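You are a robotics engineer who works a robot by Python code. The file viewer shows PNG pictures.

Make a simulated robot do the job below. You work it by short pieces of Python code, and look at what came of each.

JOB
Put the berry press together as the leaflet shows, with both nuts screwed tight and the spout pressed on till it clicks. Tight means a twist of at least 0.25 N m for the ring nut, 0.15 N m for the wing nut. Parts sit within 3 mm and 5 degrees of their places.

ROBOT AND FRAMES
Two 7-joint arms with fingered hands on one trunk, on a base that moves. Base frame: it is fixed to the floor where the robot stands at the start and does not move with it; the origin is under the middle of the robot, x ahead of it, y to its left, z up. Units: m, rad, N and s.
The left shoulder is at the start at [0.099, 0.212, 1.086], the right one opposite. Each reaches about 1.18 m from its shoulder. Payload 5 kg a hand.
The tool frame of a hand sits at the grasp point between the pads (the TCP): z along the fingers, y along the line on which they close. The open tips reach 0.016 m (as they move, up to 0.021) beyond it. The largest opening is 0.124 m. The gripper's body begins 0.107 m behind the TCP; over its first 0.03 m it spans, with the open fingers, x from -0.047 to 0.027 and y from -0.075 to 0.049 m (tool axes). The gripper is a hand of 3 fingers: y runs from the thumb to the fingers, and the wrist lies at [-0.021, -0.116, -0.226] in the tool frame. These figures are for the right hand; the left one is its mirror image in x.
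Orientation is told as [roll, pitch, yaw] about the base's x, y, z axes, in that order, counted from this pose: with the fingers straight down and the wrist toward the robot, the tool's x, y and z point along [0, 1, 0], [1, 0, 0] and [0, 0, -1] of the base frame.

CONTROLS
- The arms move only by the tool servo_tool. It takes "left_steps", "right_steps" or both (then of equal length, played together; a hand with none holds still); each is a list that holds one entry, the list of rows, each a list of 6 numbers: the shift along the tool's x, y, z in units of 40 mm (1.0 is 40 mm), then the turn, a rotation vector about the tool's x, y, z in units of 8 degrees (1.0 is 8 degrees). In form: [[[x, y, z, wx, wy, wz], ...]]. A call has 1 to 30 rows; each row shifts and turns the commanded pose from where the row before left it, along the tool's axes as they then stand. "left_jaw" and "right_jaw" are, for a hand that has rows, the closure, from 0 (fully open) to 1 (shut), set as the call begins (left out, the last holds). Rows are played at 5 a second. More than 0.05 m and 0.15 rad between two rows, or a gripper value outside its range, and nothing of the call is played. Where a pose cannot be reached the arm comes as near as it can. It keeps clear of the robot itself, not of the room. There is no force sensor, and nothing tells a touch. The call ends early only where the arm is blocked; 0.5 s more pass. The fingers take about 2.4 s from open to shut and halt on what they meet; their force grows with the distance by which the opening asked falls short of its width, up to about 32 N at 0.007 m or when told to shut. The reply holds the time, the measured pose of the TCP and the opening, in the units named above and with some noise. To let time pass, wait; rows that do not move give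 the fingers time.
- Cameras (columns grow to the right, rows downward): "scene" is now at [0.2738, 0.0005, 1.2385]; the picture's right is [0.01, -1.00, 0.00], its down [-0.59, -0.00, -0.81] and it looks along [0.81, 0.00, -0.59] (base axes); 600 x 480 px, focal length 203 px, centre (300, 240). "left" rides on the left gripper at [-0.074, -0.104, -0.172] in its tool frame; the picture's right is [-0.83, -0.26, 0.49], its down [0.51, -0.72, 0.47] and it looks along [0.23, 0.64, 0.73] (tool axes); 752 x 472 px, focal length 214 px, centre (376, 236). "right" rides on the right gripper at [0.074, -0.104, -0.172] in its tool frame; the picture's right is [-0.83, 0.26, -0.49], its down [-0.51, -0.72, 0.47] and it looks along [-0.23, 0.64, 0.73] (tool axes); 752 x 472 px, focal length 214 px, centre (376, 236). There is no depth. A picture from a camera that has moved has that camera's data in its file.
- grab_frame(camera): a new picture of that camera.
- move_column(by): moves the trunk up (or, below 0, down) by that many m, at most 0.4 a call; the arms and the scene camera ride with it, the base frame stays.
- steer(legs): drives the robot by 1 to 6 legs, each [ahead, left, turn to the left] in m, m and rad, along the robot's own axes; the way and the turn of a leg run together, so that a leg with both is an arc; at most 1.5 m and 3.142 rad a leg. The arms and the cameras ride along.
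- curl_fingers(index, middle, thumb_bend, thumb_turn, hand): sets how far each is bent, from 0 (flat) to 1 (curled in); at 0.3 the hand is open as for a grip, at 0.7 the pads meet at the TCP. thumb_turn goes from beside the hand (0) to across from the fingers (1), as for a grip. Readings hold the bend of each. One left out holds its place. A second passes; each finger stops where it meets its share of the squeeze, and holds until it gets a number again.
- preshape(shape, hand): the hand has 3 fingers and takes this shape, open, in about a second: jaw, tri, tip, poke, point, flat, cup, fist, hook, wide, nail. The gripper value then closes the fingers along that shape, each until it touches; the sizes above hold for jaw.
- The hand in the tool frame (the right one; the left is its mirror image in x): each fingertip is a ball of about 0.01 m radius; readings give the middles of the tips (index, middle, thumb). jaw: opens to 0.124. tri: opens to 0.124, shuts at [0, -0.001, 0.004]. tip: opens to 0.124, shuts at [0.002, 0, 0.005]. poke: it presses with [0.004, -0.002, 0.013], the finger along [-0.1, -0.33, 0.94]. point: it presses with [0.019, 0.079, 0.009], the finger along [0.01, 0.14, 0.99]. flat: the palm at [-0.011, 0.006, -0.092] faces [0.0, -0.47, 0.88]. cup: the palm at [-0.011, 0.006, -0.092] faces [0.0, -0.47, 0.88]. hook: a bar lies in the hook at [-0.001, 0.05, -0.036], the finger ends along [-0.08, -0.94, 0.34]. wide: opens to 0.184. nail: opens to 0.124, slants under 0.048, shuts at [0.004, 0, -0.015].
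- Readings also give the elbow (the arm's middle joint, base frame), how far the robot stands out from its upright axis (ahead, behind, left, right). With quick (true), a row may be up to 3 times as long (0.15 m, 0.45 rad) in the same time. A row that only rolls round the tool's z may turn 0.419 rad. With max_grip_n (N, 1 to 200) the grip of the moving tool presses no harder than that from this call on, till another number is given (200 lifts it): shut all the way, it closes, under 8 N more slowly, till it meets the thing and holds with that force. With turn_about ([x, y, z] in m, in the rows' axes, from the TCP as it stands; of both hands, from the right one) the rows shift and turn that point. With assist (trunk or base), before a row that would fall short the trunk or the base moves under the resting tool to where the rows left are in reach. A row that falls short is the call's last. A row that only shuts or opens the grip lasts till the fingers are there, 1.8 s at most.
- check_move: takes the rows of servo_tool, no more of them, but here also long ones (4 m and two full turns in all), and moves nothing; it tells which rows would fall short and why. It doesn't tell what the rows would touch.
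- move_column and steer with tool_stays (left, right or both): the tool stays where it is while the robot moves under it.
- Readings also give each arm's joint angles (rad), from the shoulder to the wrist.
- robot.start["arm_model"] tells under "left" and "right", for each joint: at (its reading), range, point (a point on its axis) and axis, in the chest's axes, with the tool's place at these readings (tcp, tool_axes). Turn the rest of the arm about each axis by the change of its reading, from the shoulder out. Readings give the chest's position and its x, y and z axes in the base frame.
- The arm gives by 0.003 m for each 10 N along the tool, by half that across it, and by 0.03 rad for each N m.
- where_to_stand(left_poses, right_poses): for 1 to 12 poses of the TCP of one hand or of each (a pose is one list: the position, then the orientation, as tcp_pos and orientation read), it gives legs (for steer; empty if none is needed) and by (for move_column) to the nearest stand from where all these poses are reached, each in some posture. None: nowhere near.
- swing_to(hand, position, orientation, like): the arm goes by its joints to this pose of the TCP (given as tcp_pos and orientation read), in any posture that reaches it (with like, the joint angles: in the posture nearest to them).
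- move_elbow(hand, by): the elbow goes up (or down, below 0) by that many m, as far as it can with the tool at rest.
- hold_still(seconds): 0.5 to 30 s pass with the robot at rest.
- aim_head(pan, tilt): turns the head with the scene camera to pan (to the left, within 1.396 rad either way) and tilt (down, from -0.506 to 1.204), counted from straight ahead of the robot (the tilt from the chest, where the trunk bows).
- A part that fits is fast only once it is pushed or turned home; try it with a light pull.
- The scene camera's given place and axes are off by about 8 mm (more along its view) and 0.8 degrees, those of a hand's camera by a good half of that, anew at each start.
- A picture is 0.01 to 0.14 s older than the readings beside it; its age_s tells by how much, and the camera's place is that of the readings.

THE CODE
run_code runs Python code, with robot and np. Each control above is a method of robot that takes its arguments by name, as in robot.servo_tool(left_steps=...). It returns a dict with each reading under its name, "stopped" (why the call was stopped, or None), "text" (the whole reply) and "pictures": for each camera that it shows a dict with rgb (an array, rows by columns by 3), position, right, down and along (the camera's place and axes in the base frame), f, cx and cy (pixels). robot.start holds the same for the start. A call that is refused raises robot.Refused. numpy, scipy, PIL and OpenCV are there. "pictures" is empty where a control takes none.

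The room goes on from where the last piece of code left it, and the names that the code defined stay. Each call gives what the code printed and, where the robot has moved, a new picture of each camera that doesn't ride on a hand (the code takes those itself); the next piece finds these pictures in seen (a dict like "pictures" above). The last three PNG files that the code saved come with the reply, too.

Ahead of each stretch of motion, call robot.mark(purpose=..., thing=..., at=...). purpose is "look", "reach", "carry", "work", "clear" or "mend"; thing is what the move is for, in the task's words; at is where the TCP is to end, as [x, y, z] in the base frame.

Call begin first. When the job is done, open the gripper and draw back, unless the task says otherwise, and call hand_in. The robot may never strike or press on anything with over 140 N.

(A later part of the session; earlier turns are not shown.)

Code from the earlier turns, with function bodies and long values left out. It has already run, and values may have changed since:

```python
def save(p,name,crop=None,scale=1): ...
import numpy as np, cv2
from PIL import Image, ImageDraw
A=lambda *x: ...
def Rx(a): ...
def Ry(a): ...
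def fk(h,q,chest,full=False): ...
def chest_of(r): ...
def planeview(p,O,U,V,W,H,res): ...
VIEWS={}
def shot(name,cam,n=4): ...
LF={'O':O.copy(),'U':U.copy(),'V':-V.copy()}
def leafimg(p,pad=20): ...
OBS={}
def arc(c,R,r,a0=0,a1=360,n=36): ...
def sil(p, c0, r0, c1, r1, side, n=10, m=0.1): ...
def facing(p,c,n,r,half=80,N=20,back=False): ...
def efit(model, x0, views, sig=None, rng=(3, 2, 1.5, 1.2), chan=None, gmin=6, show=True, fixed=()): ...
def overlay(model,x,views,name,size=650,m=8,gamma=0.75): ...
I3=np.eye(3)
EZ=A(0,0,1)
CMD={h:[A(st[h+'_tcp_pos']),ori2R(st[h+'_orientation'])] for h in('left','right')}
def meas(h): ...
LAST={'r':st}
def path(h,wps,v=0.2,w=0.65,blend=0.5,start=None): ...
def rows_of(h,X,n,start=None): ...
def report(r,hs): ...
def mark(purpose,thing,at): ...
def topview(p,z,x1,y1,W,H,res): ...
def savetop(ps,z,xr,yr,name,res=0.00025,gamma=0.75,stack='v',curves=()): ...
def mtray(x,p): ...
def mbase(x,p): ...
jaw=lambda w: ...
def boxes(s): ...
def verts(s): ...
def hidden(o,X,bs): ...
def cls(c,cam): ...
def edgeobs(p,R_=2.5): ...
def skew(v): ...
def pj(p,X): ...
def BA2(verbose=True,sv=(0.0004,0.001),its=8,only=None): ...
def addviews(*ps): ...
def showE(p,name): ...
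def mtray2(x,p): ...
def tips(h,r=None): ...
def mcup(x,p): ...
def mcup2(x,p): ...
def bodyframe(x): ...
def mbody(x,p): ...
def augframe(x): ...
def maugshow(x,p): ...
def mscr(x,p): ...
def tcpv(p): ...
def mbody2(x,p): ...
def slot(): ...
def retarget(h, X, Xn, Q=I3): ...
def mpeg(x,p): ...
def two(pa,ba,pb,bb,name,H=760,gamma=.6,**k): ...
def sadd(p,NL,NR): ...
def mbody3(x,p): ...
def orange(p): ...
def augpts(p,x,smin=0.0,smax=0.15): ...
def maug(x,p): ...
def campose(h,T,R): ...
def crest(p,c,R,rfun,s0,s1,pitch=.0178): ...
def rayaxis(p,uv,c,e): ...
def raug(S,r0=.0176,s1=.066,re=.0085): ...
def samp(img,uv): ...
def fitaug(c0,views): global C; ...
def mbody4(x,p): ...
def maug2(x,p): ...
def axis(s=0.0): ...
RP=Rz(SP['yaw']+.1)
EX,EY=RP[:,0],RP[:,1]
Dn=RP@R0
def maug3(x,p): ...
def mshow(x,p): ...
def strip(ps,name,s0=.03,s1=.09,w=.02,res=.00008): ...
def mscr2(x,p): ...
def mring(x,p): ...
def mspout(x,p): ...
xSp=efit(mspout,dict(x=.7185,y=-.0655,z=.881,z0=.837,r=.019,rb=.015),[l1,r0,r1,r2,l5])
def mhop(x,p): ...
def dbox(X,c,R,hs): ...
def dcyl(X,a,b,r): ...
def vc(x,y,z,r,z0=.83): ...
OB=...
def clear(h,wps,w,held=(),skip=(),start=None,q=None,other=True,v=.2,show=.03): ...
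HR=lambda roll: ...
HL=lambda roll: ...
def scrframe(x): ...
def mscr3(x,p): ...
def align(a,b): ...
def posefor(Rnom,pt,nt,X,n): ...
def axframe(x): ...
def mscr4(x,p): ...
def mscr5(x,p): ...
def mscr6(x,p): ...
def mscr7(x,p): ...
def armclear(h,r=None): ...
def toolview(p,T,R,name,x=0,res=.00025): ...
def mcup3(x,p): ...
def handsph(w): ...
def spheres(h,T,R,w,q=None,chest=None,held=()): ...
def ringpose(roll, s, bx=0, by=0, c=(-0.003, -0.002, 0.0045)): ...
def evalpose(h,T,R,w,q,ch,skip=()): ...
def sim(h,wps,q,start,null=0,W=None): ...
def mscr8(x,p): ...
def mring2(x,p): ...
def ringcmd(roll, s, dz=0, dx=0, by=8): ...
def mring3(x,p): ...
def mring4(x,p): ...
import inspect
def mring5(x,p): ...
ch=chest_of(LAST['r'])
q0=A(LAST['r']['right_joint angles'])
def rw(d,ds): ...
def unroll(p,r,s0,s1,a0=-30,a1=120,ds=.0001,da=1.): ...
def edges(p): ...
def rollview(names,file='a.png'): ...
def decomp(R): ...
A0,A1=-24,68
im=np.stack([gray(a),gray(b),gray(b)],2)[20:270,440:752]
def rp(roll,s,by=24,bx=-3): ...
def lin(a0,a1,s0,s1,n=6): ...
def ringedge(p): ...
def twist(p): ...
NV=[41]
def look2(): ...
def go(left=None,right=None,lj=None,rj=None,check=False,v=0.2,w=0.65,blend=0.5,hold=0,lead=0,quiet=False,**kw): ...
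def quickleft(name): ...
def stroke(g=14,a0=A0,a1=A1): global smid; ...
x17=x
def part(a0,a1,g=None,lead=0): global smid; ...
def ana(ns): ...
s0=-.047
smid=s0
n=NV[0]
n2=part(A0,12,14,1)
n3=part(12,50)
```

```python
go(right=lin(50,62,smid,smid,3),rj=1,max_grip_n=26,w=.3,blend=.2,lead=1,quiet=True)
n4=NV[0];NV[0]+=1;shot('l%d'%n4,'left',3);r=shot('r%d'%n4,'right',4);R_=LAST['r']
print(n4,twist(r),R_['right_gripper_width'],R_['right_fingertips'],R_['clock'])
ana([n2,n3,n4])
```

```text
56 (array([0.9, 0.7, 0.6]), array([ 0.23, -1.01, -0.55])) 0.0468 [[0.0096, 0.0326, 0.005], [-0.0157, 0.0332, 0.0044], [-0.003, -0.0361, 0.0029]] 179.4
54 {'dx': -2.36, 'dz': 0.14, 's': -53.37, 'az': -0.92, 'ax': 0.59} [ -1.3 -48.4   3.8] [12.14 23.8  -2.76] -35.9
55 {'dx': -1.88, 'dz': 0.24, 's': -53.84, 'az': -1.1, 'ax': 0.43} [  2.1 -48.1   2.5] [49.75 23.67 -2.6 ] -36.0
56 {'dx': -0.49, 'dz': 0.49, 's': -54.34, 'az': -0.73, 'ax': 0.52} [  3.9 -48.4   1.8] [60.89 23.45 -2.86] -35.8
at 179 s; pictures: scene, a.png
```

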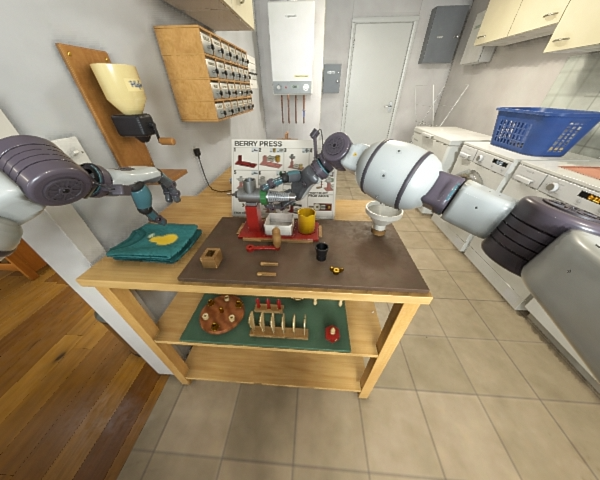

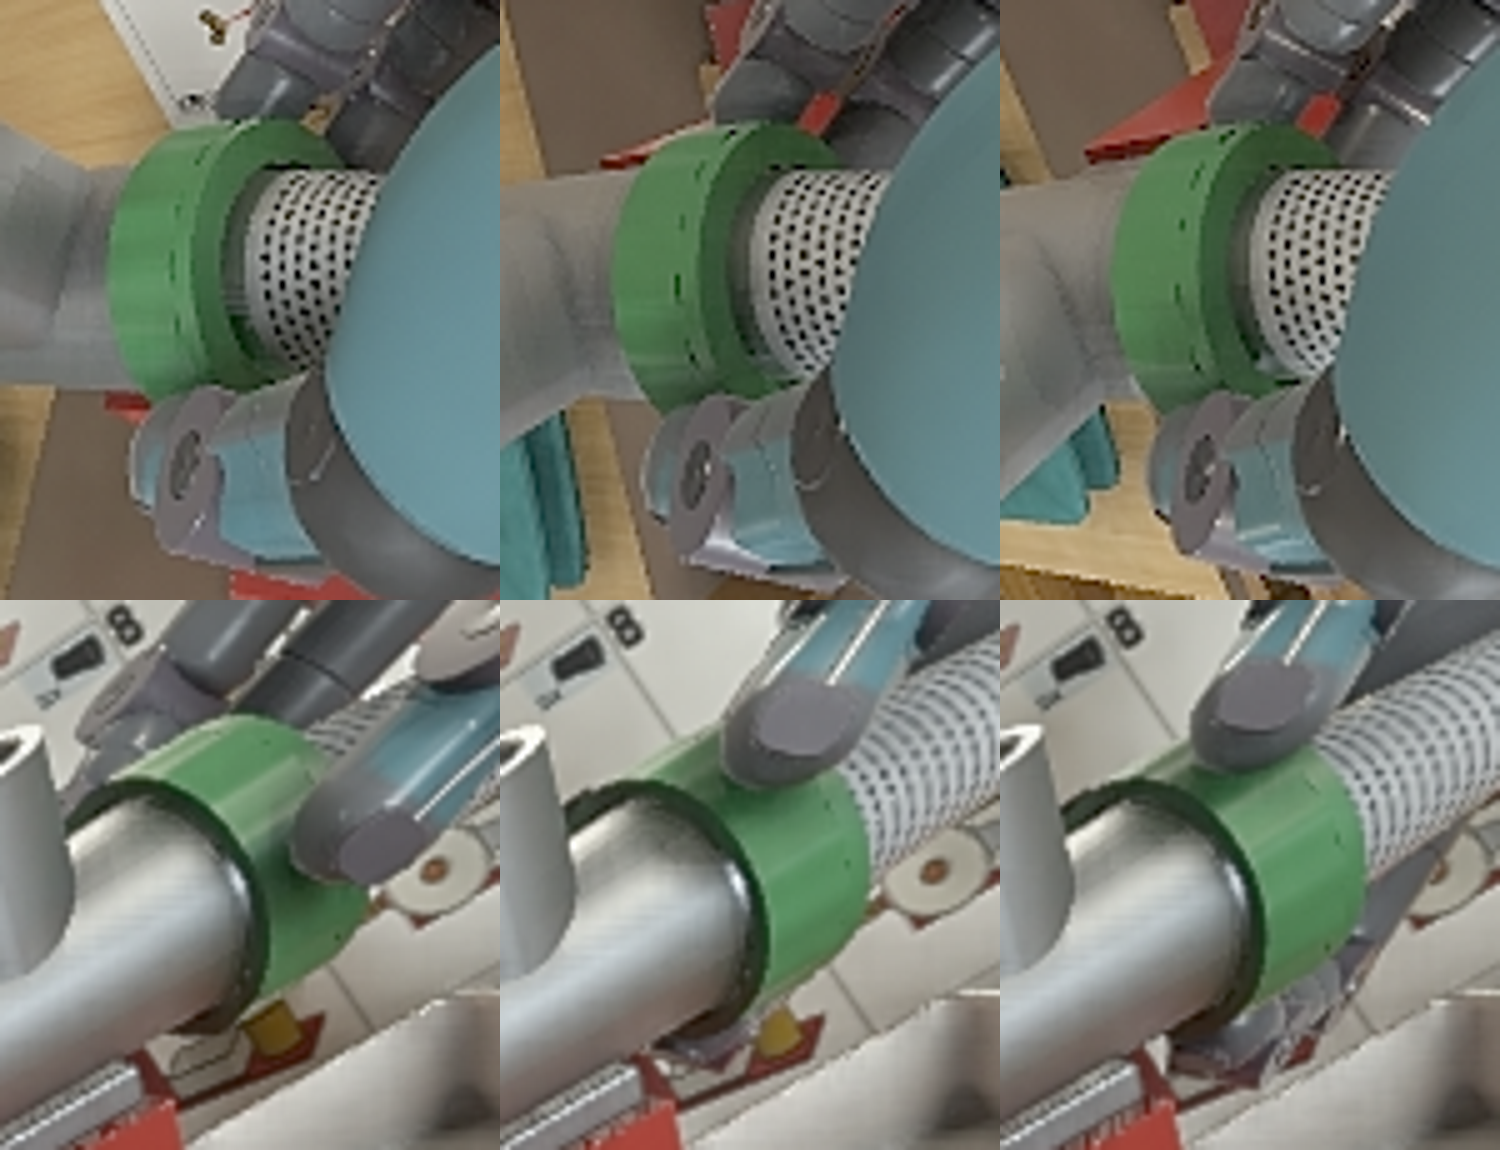

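```python
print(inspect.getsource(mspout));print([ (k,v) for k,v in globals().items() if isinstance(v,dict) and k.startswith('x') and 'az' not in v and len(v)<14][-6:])
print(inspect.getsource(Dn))
ch=chest_of(LAST['r']);q0=A(LAST['r']['right_joint angles'])
for by in(0,8,14):
    for roll in(0,10,20,30):
        T,R=rp(roll,-.157,by,0);q,e,txt=evalpose('right',T,R,.03,q0,ch,skip=('scr',));print(by,roll,np.round(q,2),round(e,4),txt,np.round(fk('right',q,ch,True)[2][3],2))
im=leafimg(VIEWS['r33']);Image.fromarray(np.clip(im,0,255).astype(np.uint8)).resize((1280,940),Image.BICUBIC).save('b.png')
```

```text
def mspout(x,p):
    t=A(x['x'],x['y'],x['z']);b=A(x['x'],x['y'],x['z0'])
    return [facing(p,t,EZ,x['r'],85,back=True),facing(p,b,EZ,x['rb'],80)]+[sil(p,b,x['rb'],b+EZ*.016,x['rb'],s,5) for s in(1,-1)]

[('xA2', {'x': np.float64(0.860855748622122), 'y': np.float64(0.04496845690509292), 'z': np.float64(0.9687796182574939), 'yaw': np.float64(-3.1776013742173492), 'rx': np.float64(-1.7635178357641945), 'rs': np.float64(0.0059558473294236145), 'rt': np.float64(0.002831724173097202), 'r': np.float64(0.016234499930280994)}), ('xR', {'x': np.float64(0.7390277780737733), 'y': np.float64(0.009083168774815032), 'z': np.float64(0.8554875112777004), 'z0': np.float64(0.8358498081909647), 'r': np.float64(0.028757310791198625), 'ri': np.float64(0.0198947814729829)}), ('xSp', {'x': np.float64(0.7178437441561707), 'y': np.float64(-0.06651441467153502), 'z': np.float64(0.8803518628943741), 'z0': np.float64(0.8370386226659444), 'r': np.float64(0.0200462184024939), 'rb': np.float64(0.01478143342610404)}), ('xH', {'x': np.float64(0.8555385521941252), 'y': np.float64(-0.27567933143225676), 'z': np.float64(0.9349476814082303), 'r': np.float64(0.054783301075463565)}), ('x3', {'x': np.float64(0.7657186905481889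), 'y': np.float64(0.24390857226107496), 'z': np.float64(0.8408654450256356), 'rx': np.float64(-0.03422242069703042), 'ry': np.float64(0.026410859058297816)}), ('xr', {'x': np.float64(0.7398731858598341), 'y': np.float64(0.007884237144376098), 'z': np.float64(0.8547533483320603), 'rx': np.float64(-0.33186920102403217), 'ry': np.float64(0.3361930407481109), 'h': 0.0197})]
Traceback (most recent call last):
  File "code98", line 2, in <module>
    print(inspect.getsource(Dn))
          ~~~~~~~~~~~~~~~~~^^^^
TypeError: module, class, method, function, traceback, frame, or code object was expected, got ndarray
at 179 s; pictures: none, as the robot has not moved
```

```python
print(Dn)
ch=chest_of(LAST['r']);q0=A(LAST['r']['right_joint angles'])
qq=q0.copy()
for a in(50,40,30,20,10): qq,_,_=evalpose('right',*rp(a,-.06),.03,qq,ch)
for by in(0,8,14):
    for roll in(0,10,20,30):
        T,R=rp(roll,-.157,by,0);q,e,txt=evalpose('right',T,R,.03,qq,ch,skip=('scr',));print(by,roll,np.round(q,2),round(e,4),txt,np.round(fk('right',q,ch,True)[2][3],2))
best=sorted([(np.linalg.norm(p['position']-(LF['O']+.21*LF['U']+.15*LF['V'])),len(OBS.get(n,{})),n) for n,p in VIEWS.items() if p['cam']!='scene'],key=lambda t:-t[1])[:8];print(best)
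im=leafimg(VIEWS[best[0][2]]);Image.fromarray(np.clip(im,0,255).astype(np.uint8)).resize((1600,1175),Image.BICUBIC).save('b.png')
```

```text
[[ 0.0574  0.9984  0.    ]
 [ 0.9984 -0.0574  0.    ]
 [ 0.      0.     -1.    ]]
0 0 [ 1.78  0.84 -1.27  1.75 -1.99  0.03 -1.43] 0.0 wrist-hopper 21 middle-cup 31 arm-table 33 thumb-cup 46 [ 0.42 -0.54  0.95]
0 10 [ 1.83  0.85 -1.3   1.77 -1.88  0.14 -1.36] 0.0 middle-cup 24 wrist-hopper 30 index-cup 50 palm-cup 51 [ 0.42 -0.55  0.97]
0 20 [ 1.88  0.85 -1.32  1.77 -1.75  0.25 -1.32] 0.0 middle-cup 17 wrist-hopper 40 index-cup 44 palm-cup 49 [ 0.42 -0.55  0.98]
0 30 [ 1.91  0.85 -1.32  1.76 -1.62  0.37 -1.28] 0.0 middle-cup 9 index-cup 37 palm-cup 47 wrist-hopper 50 [ 0.43 -0.55  0.99]
8 0 [ 1.88  0.85 -1.34  1.77 -1.97  0.14 -1.46] 0.0 middle-cup 32 wrist-hopper 38 thumb-cup 47 index-cup 57 [ 0.42 -0.55  0.98]
8 10 [ 1.93  0.86 -1.36  1.77 -1.77  0.25 -1.49] 0.0 middle-cup 26 wrist-hopper 47 thumb-cup 52 index-cup 52 [ 0.43 -0.55  1.  ]
8 20 [ 1.95  0.85 -1.35  1.75 -1.62  0.38 -1.49] 0.0 middle-cup 20 index-cup 46 thumb-cup 56 wrist-hopper 56 [ 0.43 -0.55  1.  ]
8 30 [ 1.98  0.83 -1.35  1.72 -1.49  0.5  -1.45] 0.0 middle-cup 13 index-cup 40 palm-cup 55 middle-tray 60 [ 0.44 -0.54  1.01]
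14 0 [ 1.94  0.86 -1.38  1.78 -1.96  0.23 -1.49] 0.0 middle-cup 32 thumb-cup 47 wrist-hopper 56 index-cup 57 [ 0.43 -0.55  1.  ]
14 10 [ 1.98  0.85 -1.38  1.76 -1.73  0.35 -1.56] 0.0 middle-cup 28 thumb-cup 52 index-cup 52 wrist-hopper 65 [ 0.43 -0.55  1.01]
14 20 [ 2.    0.84 -1.37  1.73 -1.57  0.47 -1.56] 0.0 middle-cup 22 index-cup 47 thumb-cup 56 middle-tray 63 [ 0.44 -0.54  1.02]
14 30 [ 2.03  0.82 -1.37  1.69 -1.43  0.59 -1.54] 0.0 middle-cup 16 index-cup 41 thumb-cup 60 middle-tray 60 [ 0.45 -0.54  1.03]
[(np.float64(0.5663827043897711), 98, 'l0'), (np.float64(0.5332832314261936), 96, 'l1'), (np.float64(0.5344214780926838), 96, 'l6'), (np.float64(0.5199935268211143), 91, 'l10'), (np.float64(0.6631072754979102), 83, 'r0'), (np.float64(0.5346844068077532), 82, 'l7'), (np.float64(0.3712215888496351), 75, 'l13'), (np.float64(0.27663302006832396), 74, 'r34')]
at 179 s; pictures: b.png
```

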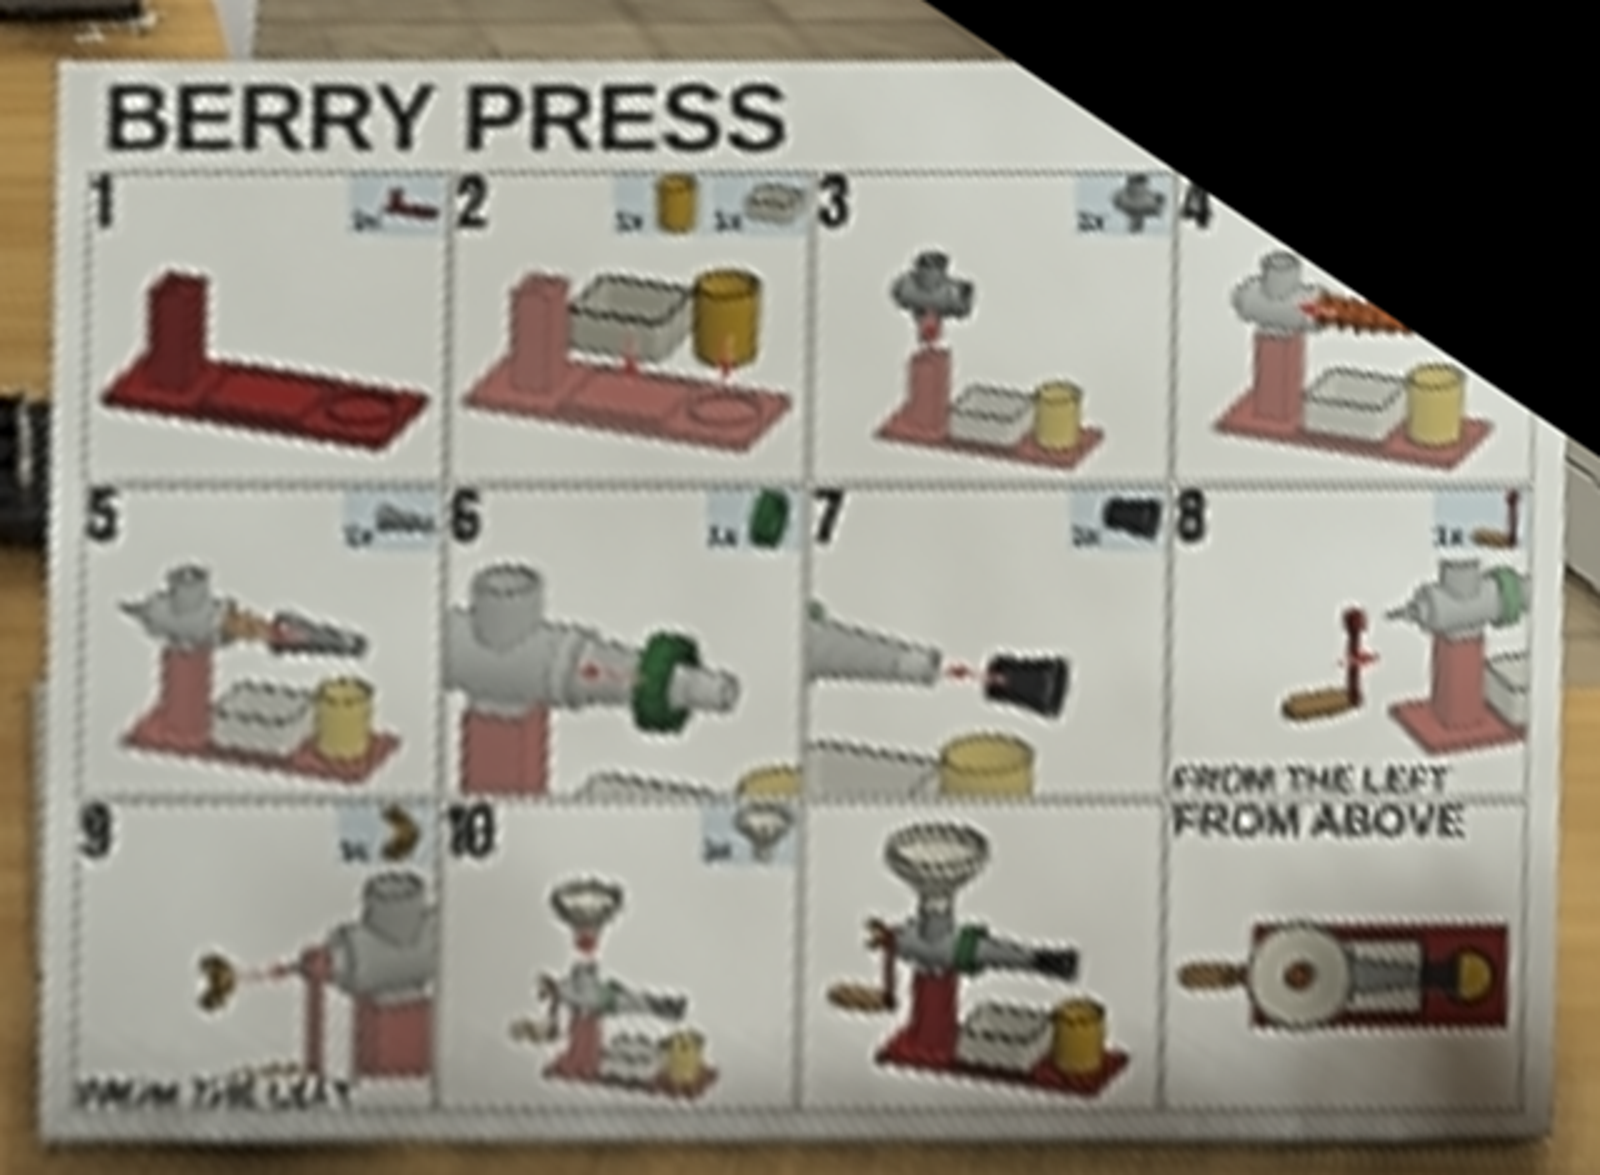

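```python
def panel(p,x0,y0,x1,y1,res=.0002):
    O_=LF['O']+x0*LF['U']+y0*LF['V']
    return planeview(p,O_,LF['U'],LF['V'],int((x1-x0)/res),int((y1-y0)/res),res)
ims=[panel(VIEWS[n],.20,.205,.42,.295,.00015) for n in('r33','r40','r32')]
Image.fromarray(np.clip(np.vstack(ims),0,255).astype(np.uint8)).save('b.png')
```

```text
at 179 s; pictures: b.png
```

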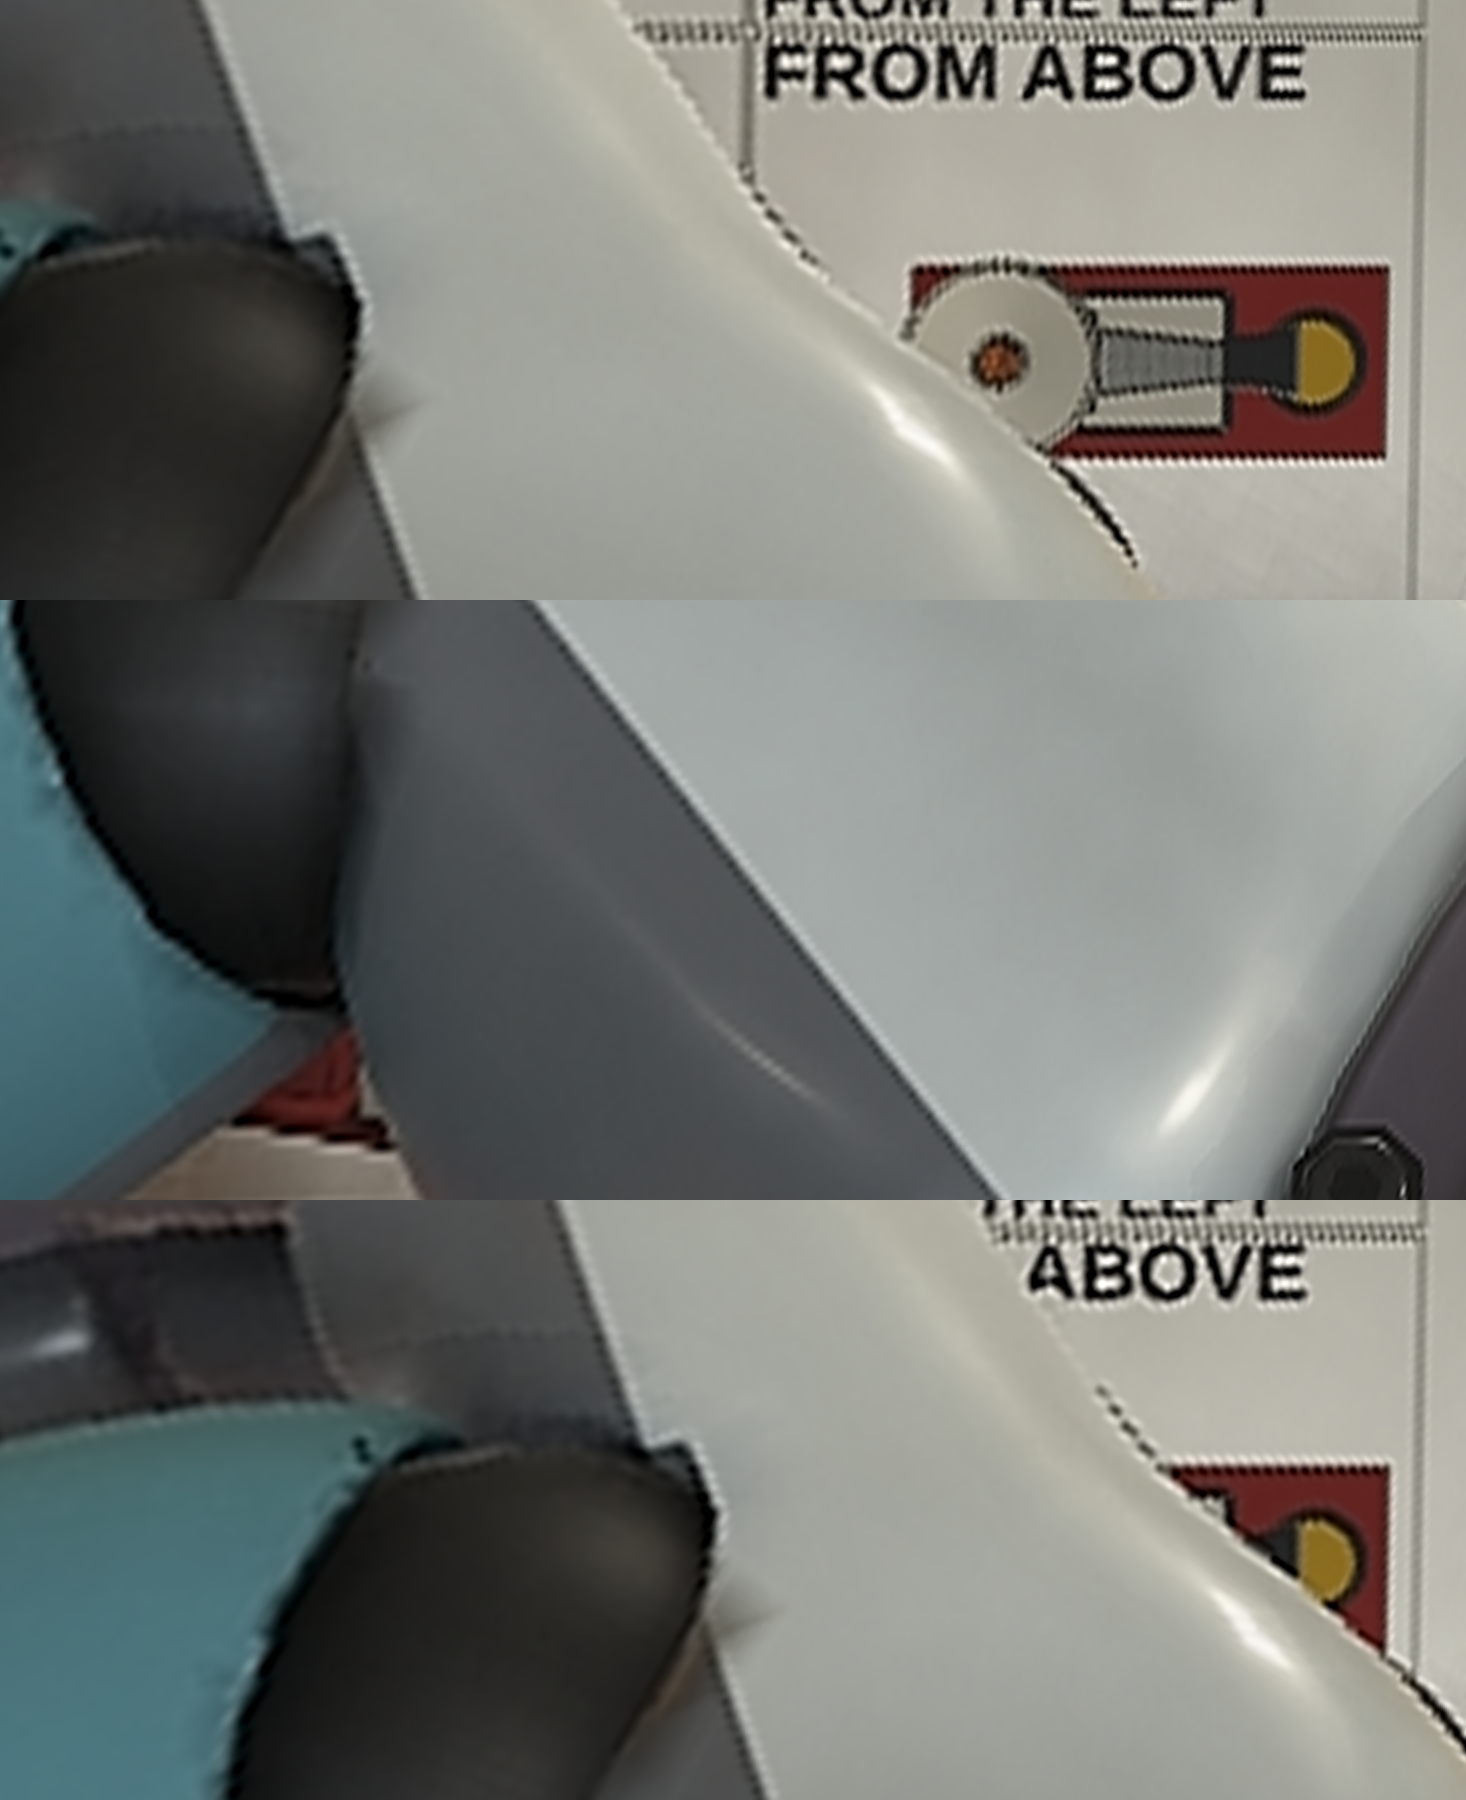

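```python
CS=(-.0035,-.0003,.0045)
Rg=Dn@Ry(-8)
SPX=A(.7178,-.0665,.866)
Tg=SPX-Rg@A(CS)
p,R=CMD['right']
def off(w,d): return w[0]+A(d),w[1]
wps=[(*off(rp(50,-.062,26,-2),(0,0,.002)),.08),off(rp(25,-.10,30,0),(0,0,.014)),off(rp(8,-.15,42,0),(-.012,0,.040)),(Tg+A(.045,.015,.125),Dn@Ry(-8)@Ry(22)),(Tg+A(0,0,.055),Rg)]
for w_ in wps: print(np.round(w_[0],3),np.round(w_[1][:,2],2))
OB['ring']=lambda X:dcyl(X,axis(-.054),axis(-.036),.029)
q=clear('right',wps,.066,skip=('barrel',),show=.025)
go(right=wps,check=True)
```

```text
[0.867 0.087 0.977] [-0.31  0.92 -0.25]
[0.863 0.05  0.99 ] [-0.16  0.88 -0.45]
[0.847 0.001 1.017] [-0.05  0.75 -0.66]
[ 0.763 -0.047  0.995] [ 0.01  0.24 -0.97]
[ 0.718 -0.062  0.925] [-0.01 -0.14 -0.99]
index-ring 2@6; middle-ring 4@4; thumb-ring 6@0; palm-scr 7@0; middle-scr 8@14; index-scr 11@10; index-column 11@0; thumb-scr 16@0; palm-cup 18@0; middle-tray 19@0; middle-column 20@0; thumb-throat 21@0 | ik 0.000 [ 2.48  0.65 -1.74  2.06 -2.03  1.52 -1.7 ] elbow [ 0.49 -0.47  1.19]
19 rows: every row is in reach
right fingertips at the last pose, as now bent (base frame): [[0.752, -0.055, 0.917], [0.75, -0.08, 0.92], [0.681, -0.063, 0.92]]
at 179 s; pictures: scene
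```

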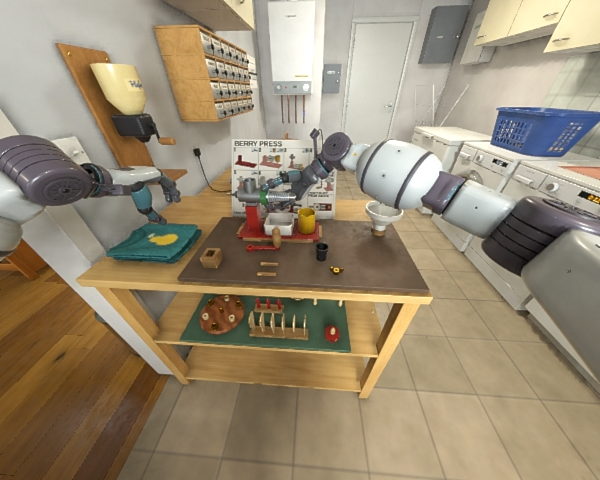

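```python
wps=[(*rp(52,-.070,25,-2),.08),off(rp(25,-.105,30,0),(0,0,.012)),off(rp(8,-.15,42,0),(-.008,0,.042)),(Tg+A(.045,.015,.125),Dn@Ry(-8)@Ry(22)),(Tg+A(0,0,.055),Rg)]
q=clear('right',wps,.070,skip=('barrel',),show=.02)
mark('clear','ring nut',wps[2][0])
go(right=[],rj=jaw(.070),quiet=True)
mark('reach','spout',Tg)
go(right=wps)
l,r=look2();s=shot('s57','scene');print(l['name'])
xs=efit(mspout,xSp,[r,VIEWS['r2'],VIEWS['r1']])
overlay(mspout,xs,[r,VIEWS['r2'],VIEWS['r1'],l],'a.png',size=600)
save(r,'r.png') if False else Image.fromarray(np.clip(r['rgb'],0,255).astype(np.uint8)).resize((1504,944)).save('r.png')
```

```text
index-ring 5@5; palm-scr 7@0; middle-ring 7@2; thumb-ring 8@0; index-column 11@0; middle-scr 11@14; index-scr 13@10; middle-tray 17@0; thumb-scr 18@0; palm-cup 18@0 | ik 0.000 [ 2.48  0.65 -1.74  2.06 -2.03  1.53 -1.7 ] elbow [ 0.49 -0.47  1.19]
right tcp [ 0.7183 -0.0609  0.9233] err mm [ 0.   1.5 -1.7] deg [ 0.03 -0.26 -0.26] w 0.0706 elbow [ 0.49 -0.47  1.19] q [ 2.47  0.64 -1.74  2.06 -2.05  1.53 -1.69] t 185.2
l57
x=0.7185(0.0001) y=-0.0677(0.0001) z=0.8793(0.0003) z0=0.8361(0.0003) r=0.0202(0.0002) rb=0.0148(0.0001) | n 146 med 0.25
at 185 s; pictures: scene, a.png, r.png
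```

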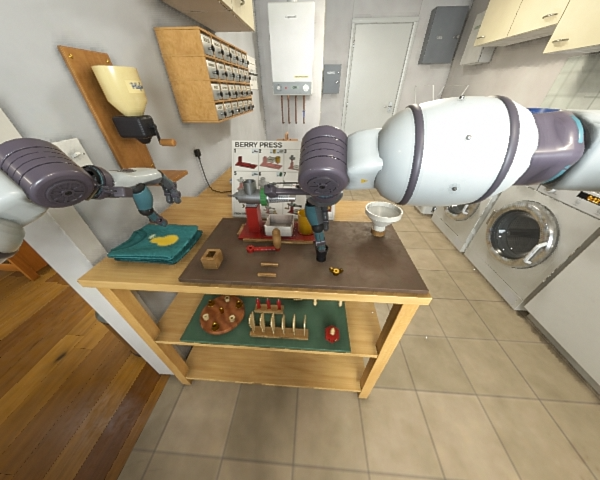

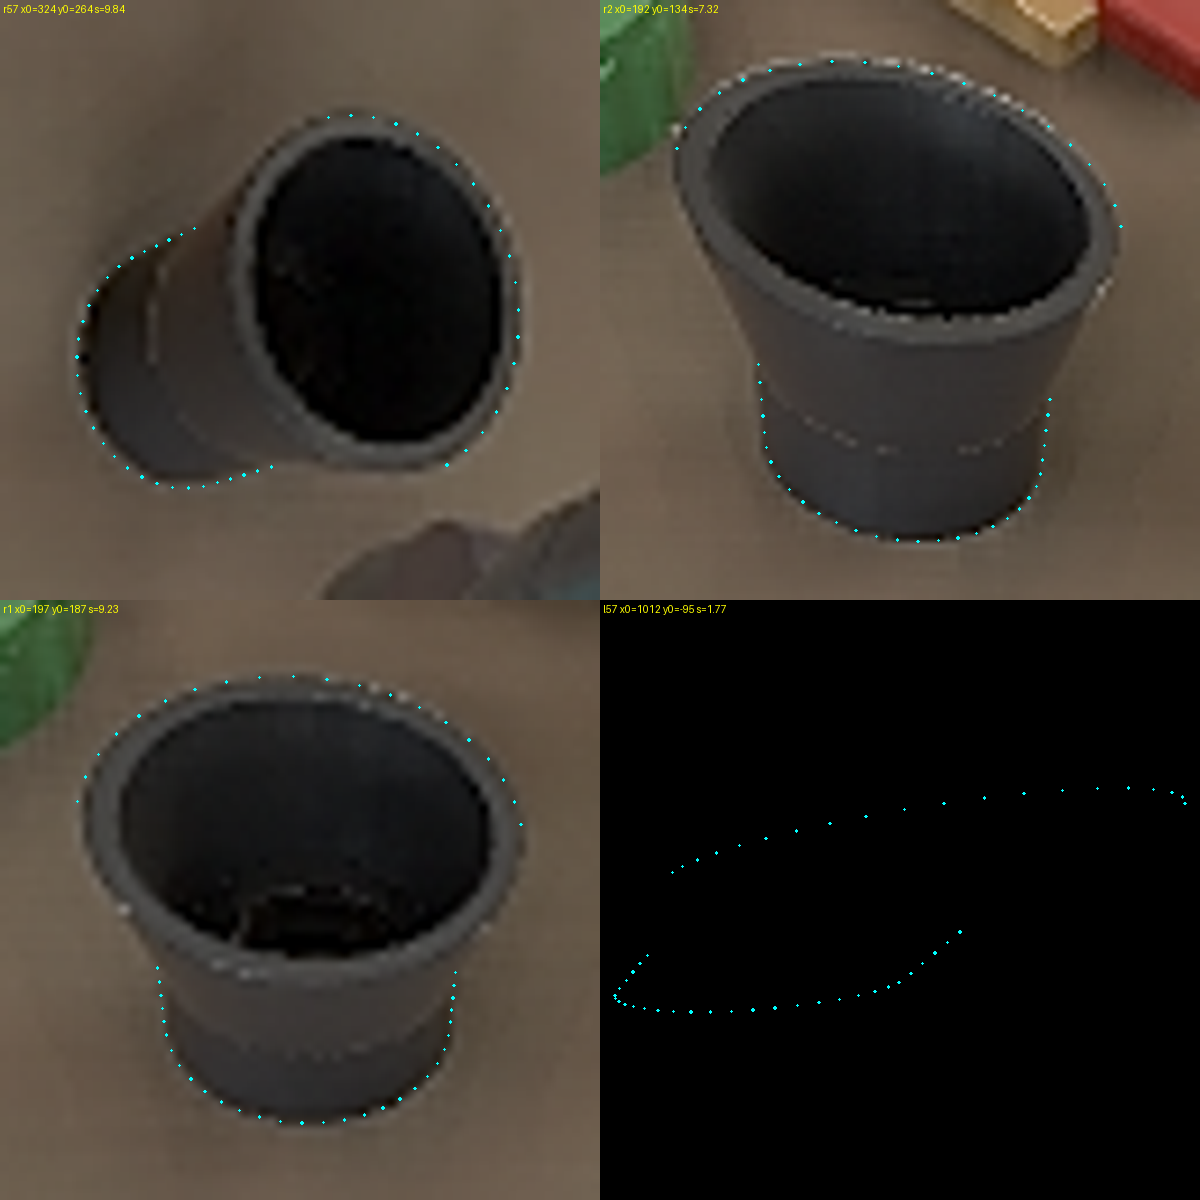

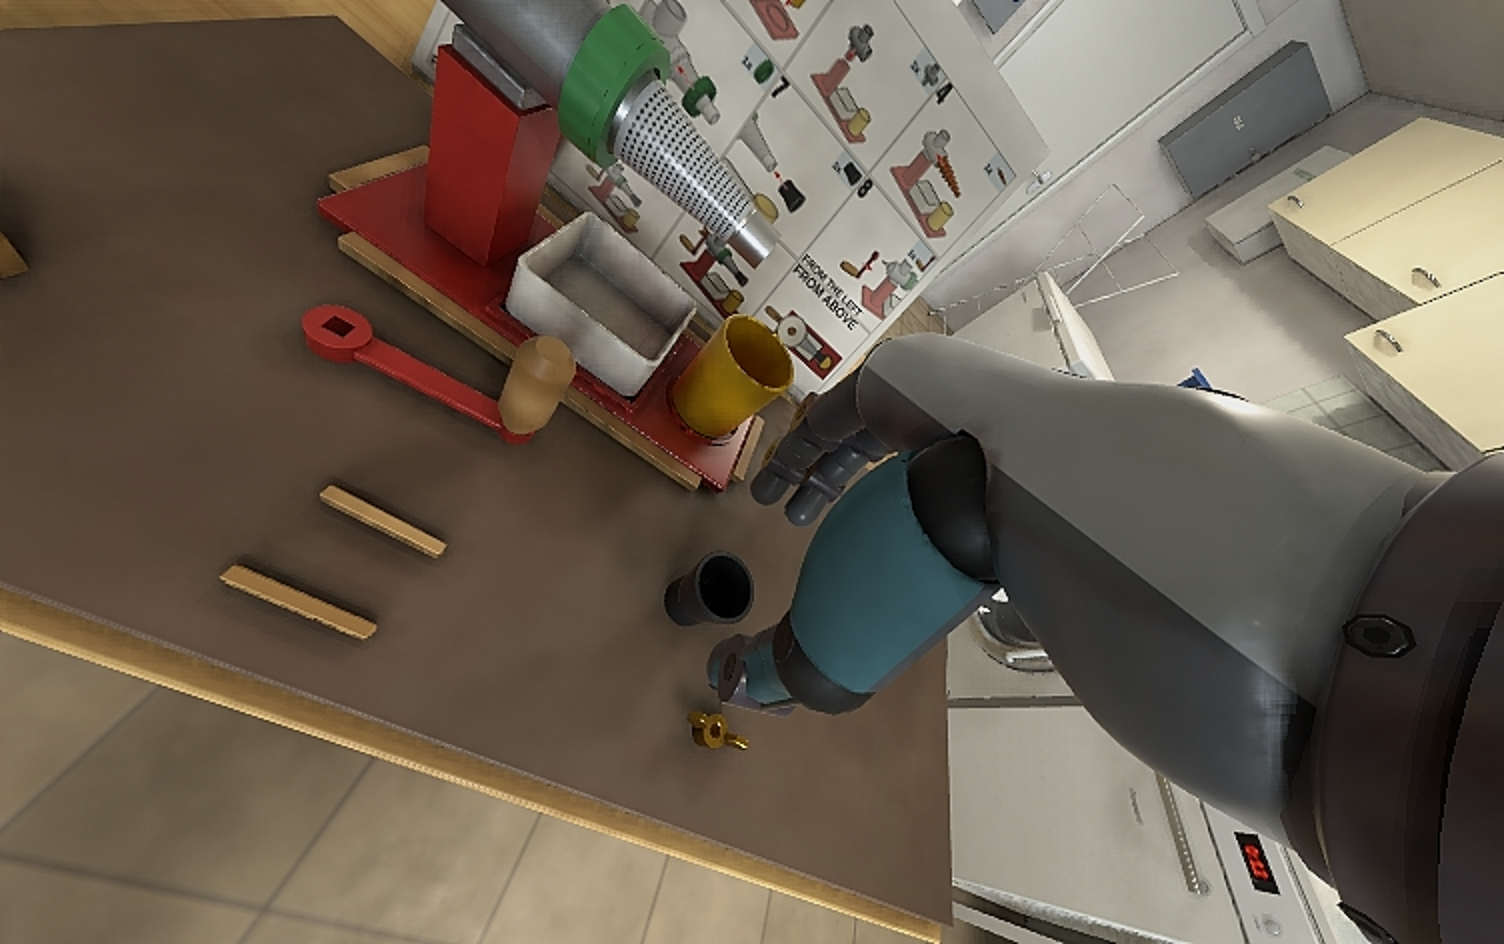

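```python
def mspout2(x,p):
    t=A(x['x'],x['y'],x['z']);b=A(x['x'],x['y'],x['z0'])
    return [arc(t,I3,x['ri'],0,360,30),facing(p,b,EZ,x['rb'],80)]+[sil(p,b,x['rb'],b+EZ*.014,x['rb'],s,5) for s in(1,-1)]
xs2=efit(mspout2,dict(x=.7185,y=-.0677,z=.8793,z0=.8355,ri=.0175,rb=.0148),[r57,VIEWS['r2'],VIEWS['r1']])
xs3=efit(mspout2,xs2,[r57],fixed=('z','z0','ri','rb'))
overlay(mspout2,xs2,[r57,VIEWS['r2']],'a.png',size=600)
xt=efit(mscr8,dict(dx=-.0015,dz=0,s=-.0474,az=-.8,ax=0),[r57,l57],sig={'s':.001})
overlay(mscr8,xt,[r57,l57],'b.png',size=800)
f,e,_=axframe(xt);print((f-e*.095-axis())@RP,e,EY)
x18=efit(mring5,x17,[r57,l57],sig={'az':1.,'ax':1.});overlay(mring5,x18,[r57,l57],'c.png',size=600)
print(twist(r57),r57['e'])
```

```text
x=0.7185(0.0001) y=-0.0677(0.0001) z=0.8802(0.0001) z0=0.8360(0.0002) ri=0.0169(0.0001) rb=0.0148(0.0001) | n 175 med 0.25
x=0.7191(0.0001) y=-0.0679(0.0001) | n 60 med 0.07
dx=-0.0006(0.0009) dz=-0.0015(0.0004) s=-0.0467(0.0001) az=-1.1791(0.5852) ax=0.1650(0.2835) | n 107 med 0.15
[-0.0026 -0.1417 -0.0018] [0.0779 0.997  0.0029] [0.0574 0.9984 0.    ]
dx=-0.0010(0.0001) dz=-0.0003(0.0001) s=-0.0541(0.0001) az=-0.3850(0.2515) ax=0.8568(0.2049) | n 83 med 0.16
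(array([-0.8,  1.8, -2.4]), array([ 0.25, -0.11, -0.28])) [-0.0003 -0.0003 -0.0001  0.0036  0.0024 -0.0004]
at 185 s; pictures: a.png, b.png, c.png
```

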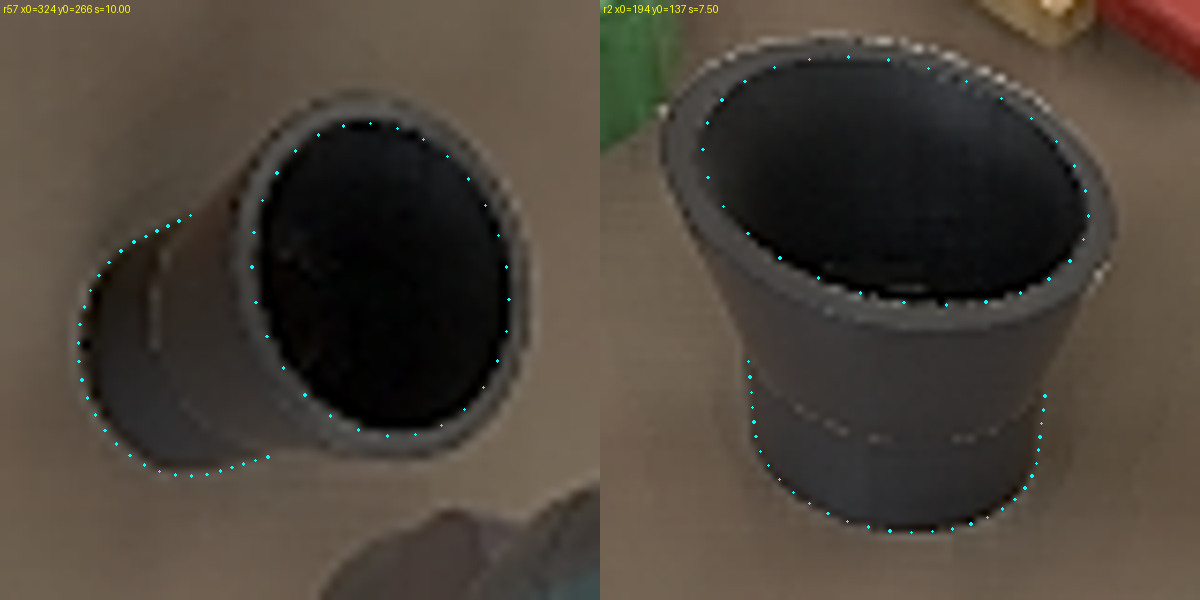

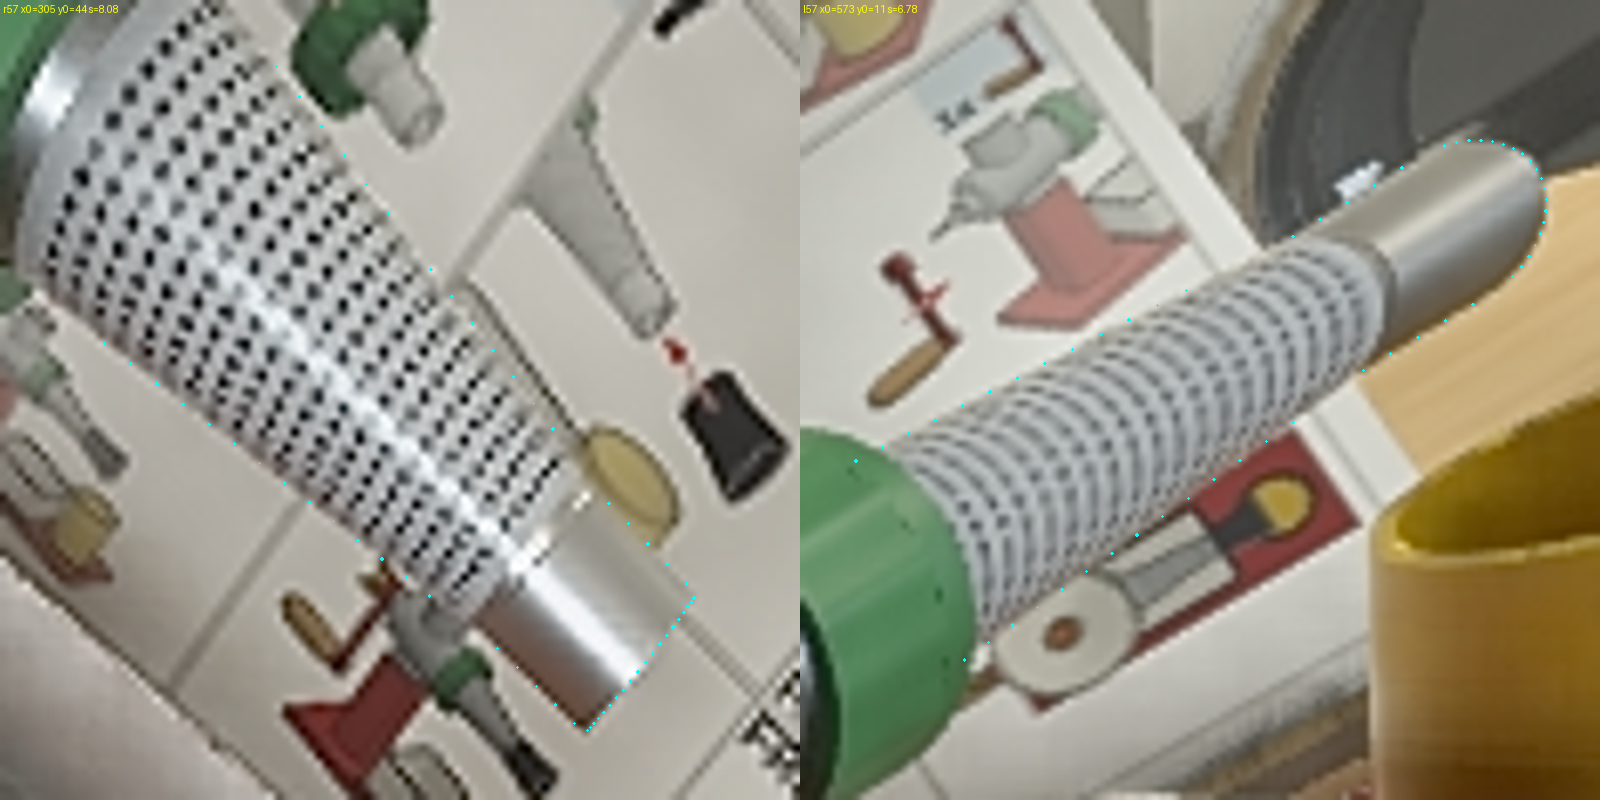

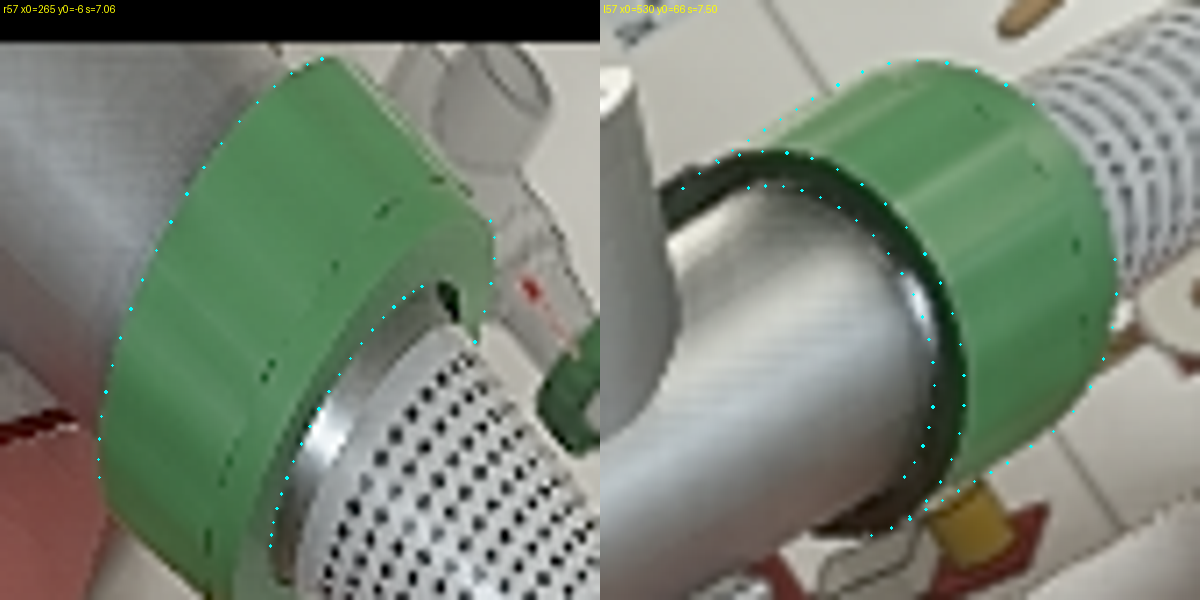

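```python
SPX=A(.7189,-.0678,.864)
err=tcpv(r57)[0]-CMD['right'][0]
Tg=SPX-Rg@A(CS)-err*.8
print(Tg,err)
mark('reach','spout',Tg)
go(right=[(Tg+A(0,0,.025),Rg,.12),(Tg,Rg,.08)],rj=jaw(.056),blend=.4,quiet=True)
go(right=[],rj=1,max_grip_n=30)
print(LAST['r']['right_fingertips'])
l,r=look2();print(l['name'],twist(r))
def mspout3(x,p):
    R=Rx(x['rx'])@Ry(x['ry']);e=R[:,2];b=A(x['x'],x['y'],x['z0']);t=b+e*.0442
    return [arc(t,R,.0169,0,360,30),facing(p,b,e,.0148,80)]+[sil(p,b,.0148,b+e*.014,.0148,s,5) for s in(1,-1)]
xs4=efit(mspout3,dict(x=.7189,y=-.0678,z0=.836,rx=0,ry=0),[r],sig={'z0':.0005,'rx':1,'ry':1})
overlay(mspout3,xs4,[r],'a.png',size=900,m=30)
```

```text
[ 0.72   -0.0652  0.8699] [-0.0007  0.0018 -0.0024]
right tcp [ 0.7191 -0.0647  0.8685] err mm [-0.9  0.5 -1.4] deg [ 0.09 -0.18 -0.24] w 0.026 elbow [ 0.5  -0.47  1.16] q [ 2.4   0.65 -1.79  2.07 -2.14  1.49 -1.64] t 188.4
[[0.0086, 0.0209, 0.0051], [-0.0152, 0.0217, 0.0049], [0.0, -0.0286, 0.0045]]
l58 (array([-0.8,  0.7, -1.7]), array([ 0.18, -0.14, -0.2 ]))
x=0.7140(0.0005) y=-0.0656(0.0005) z0=0.8429(0.0011) rx=-1.7584(0.3452) ry=1.7761(0.4567) | n 39 med 0.19
at 188 s; pictures: scene, a.png
```

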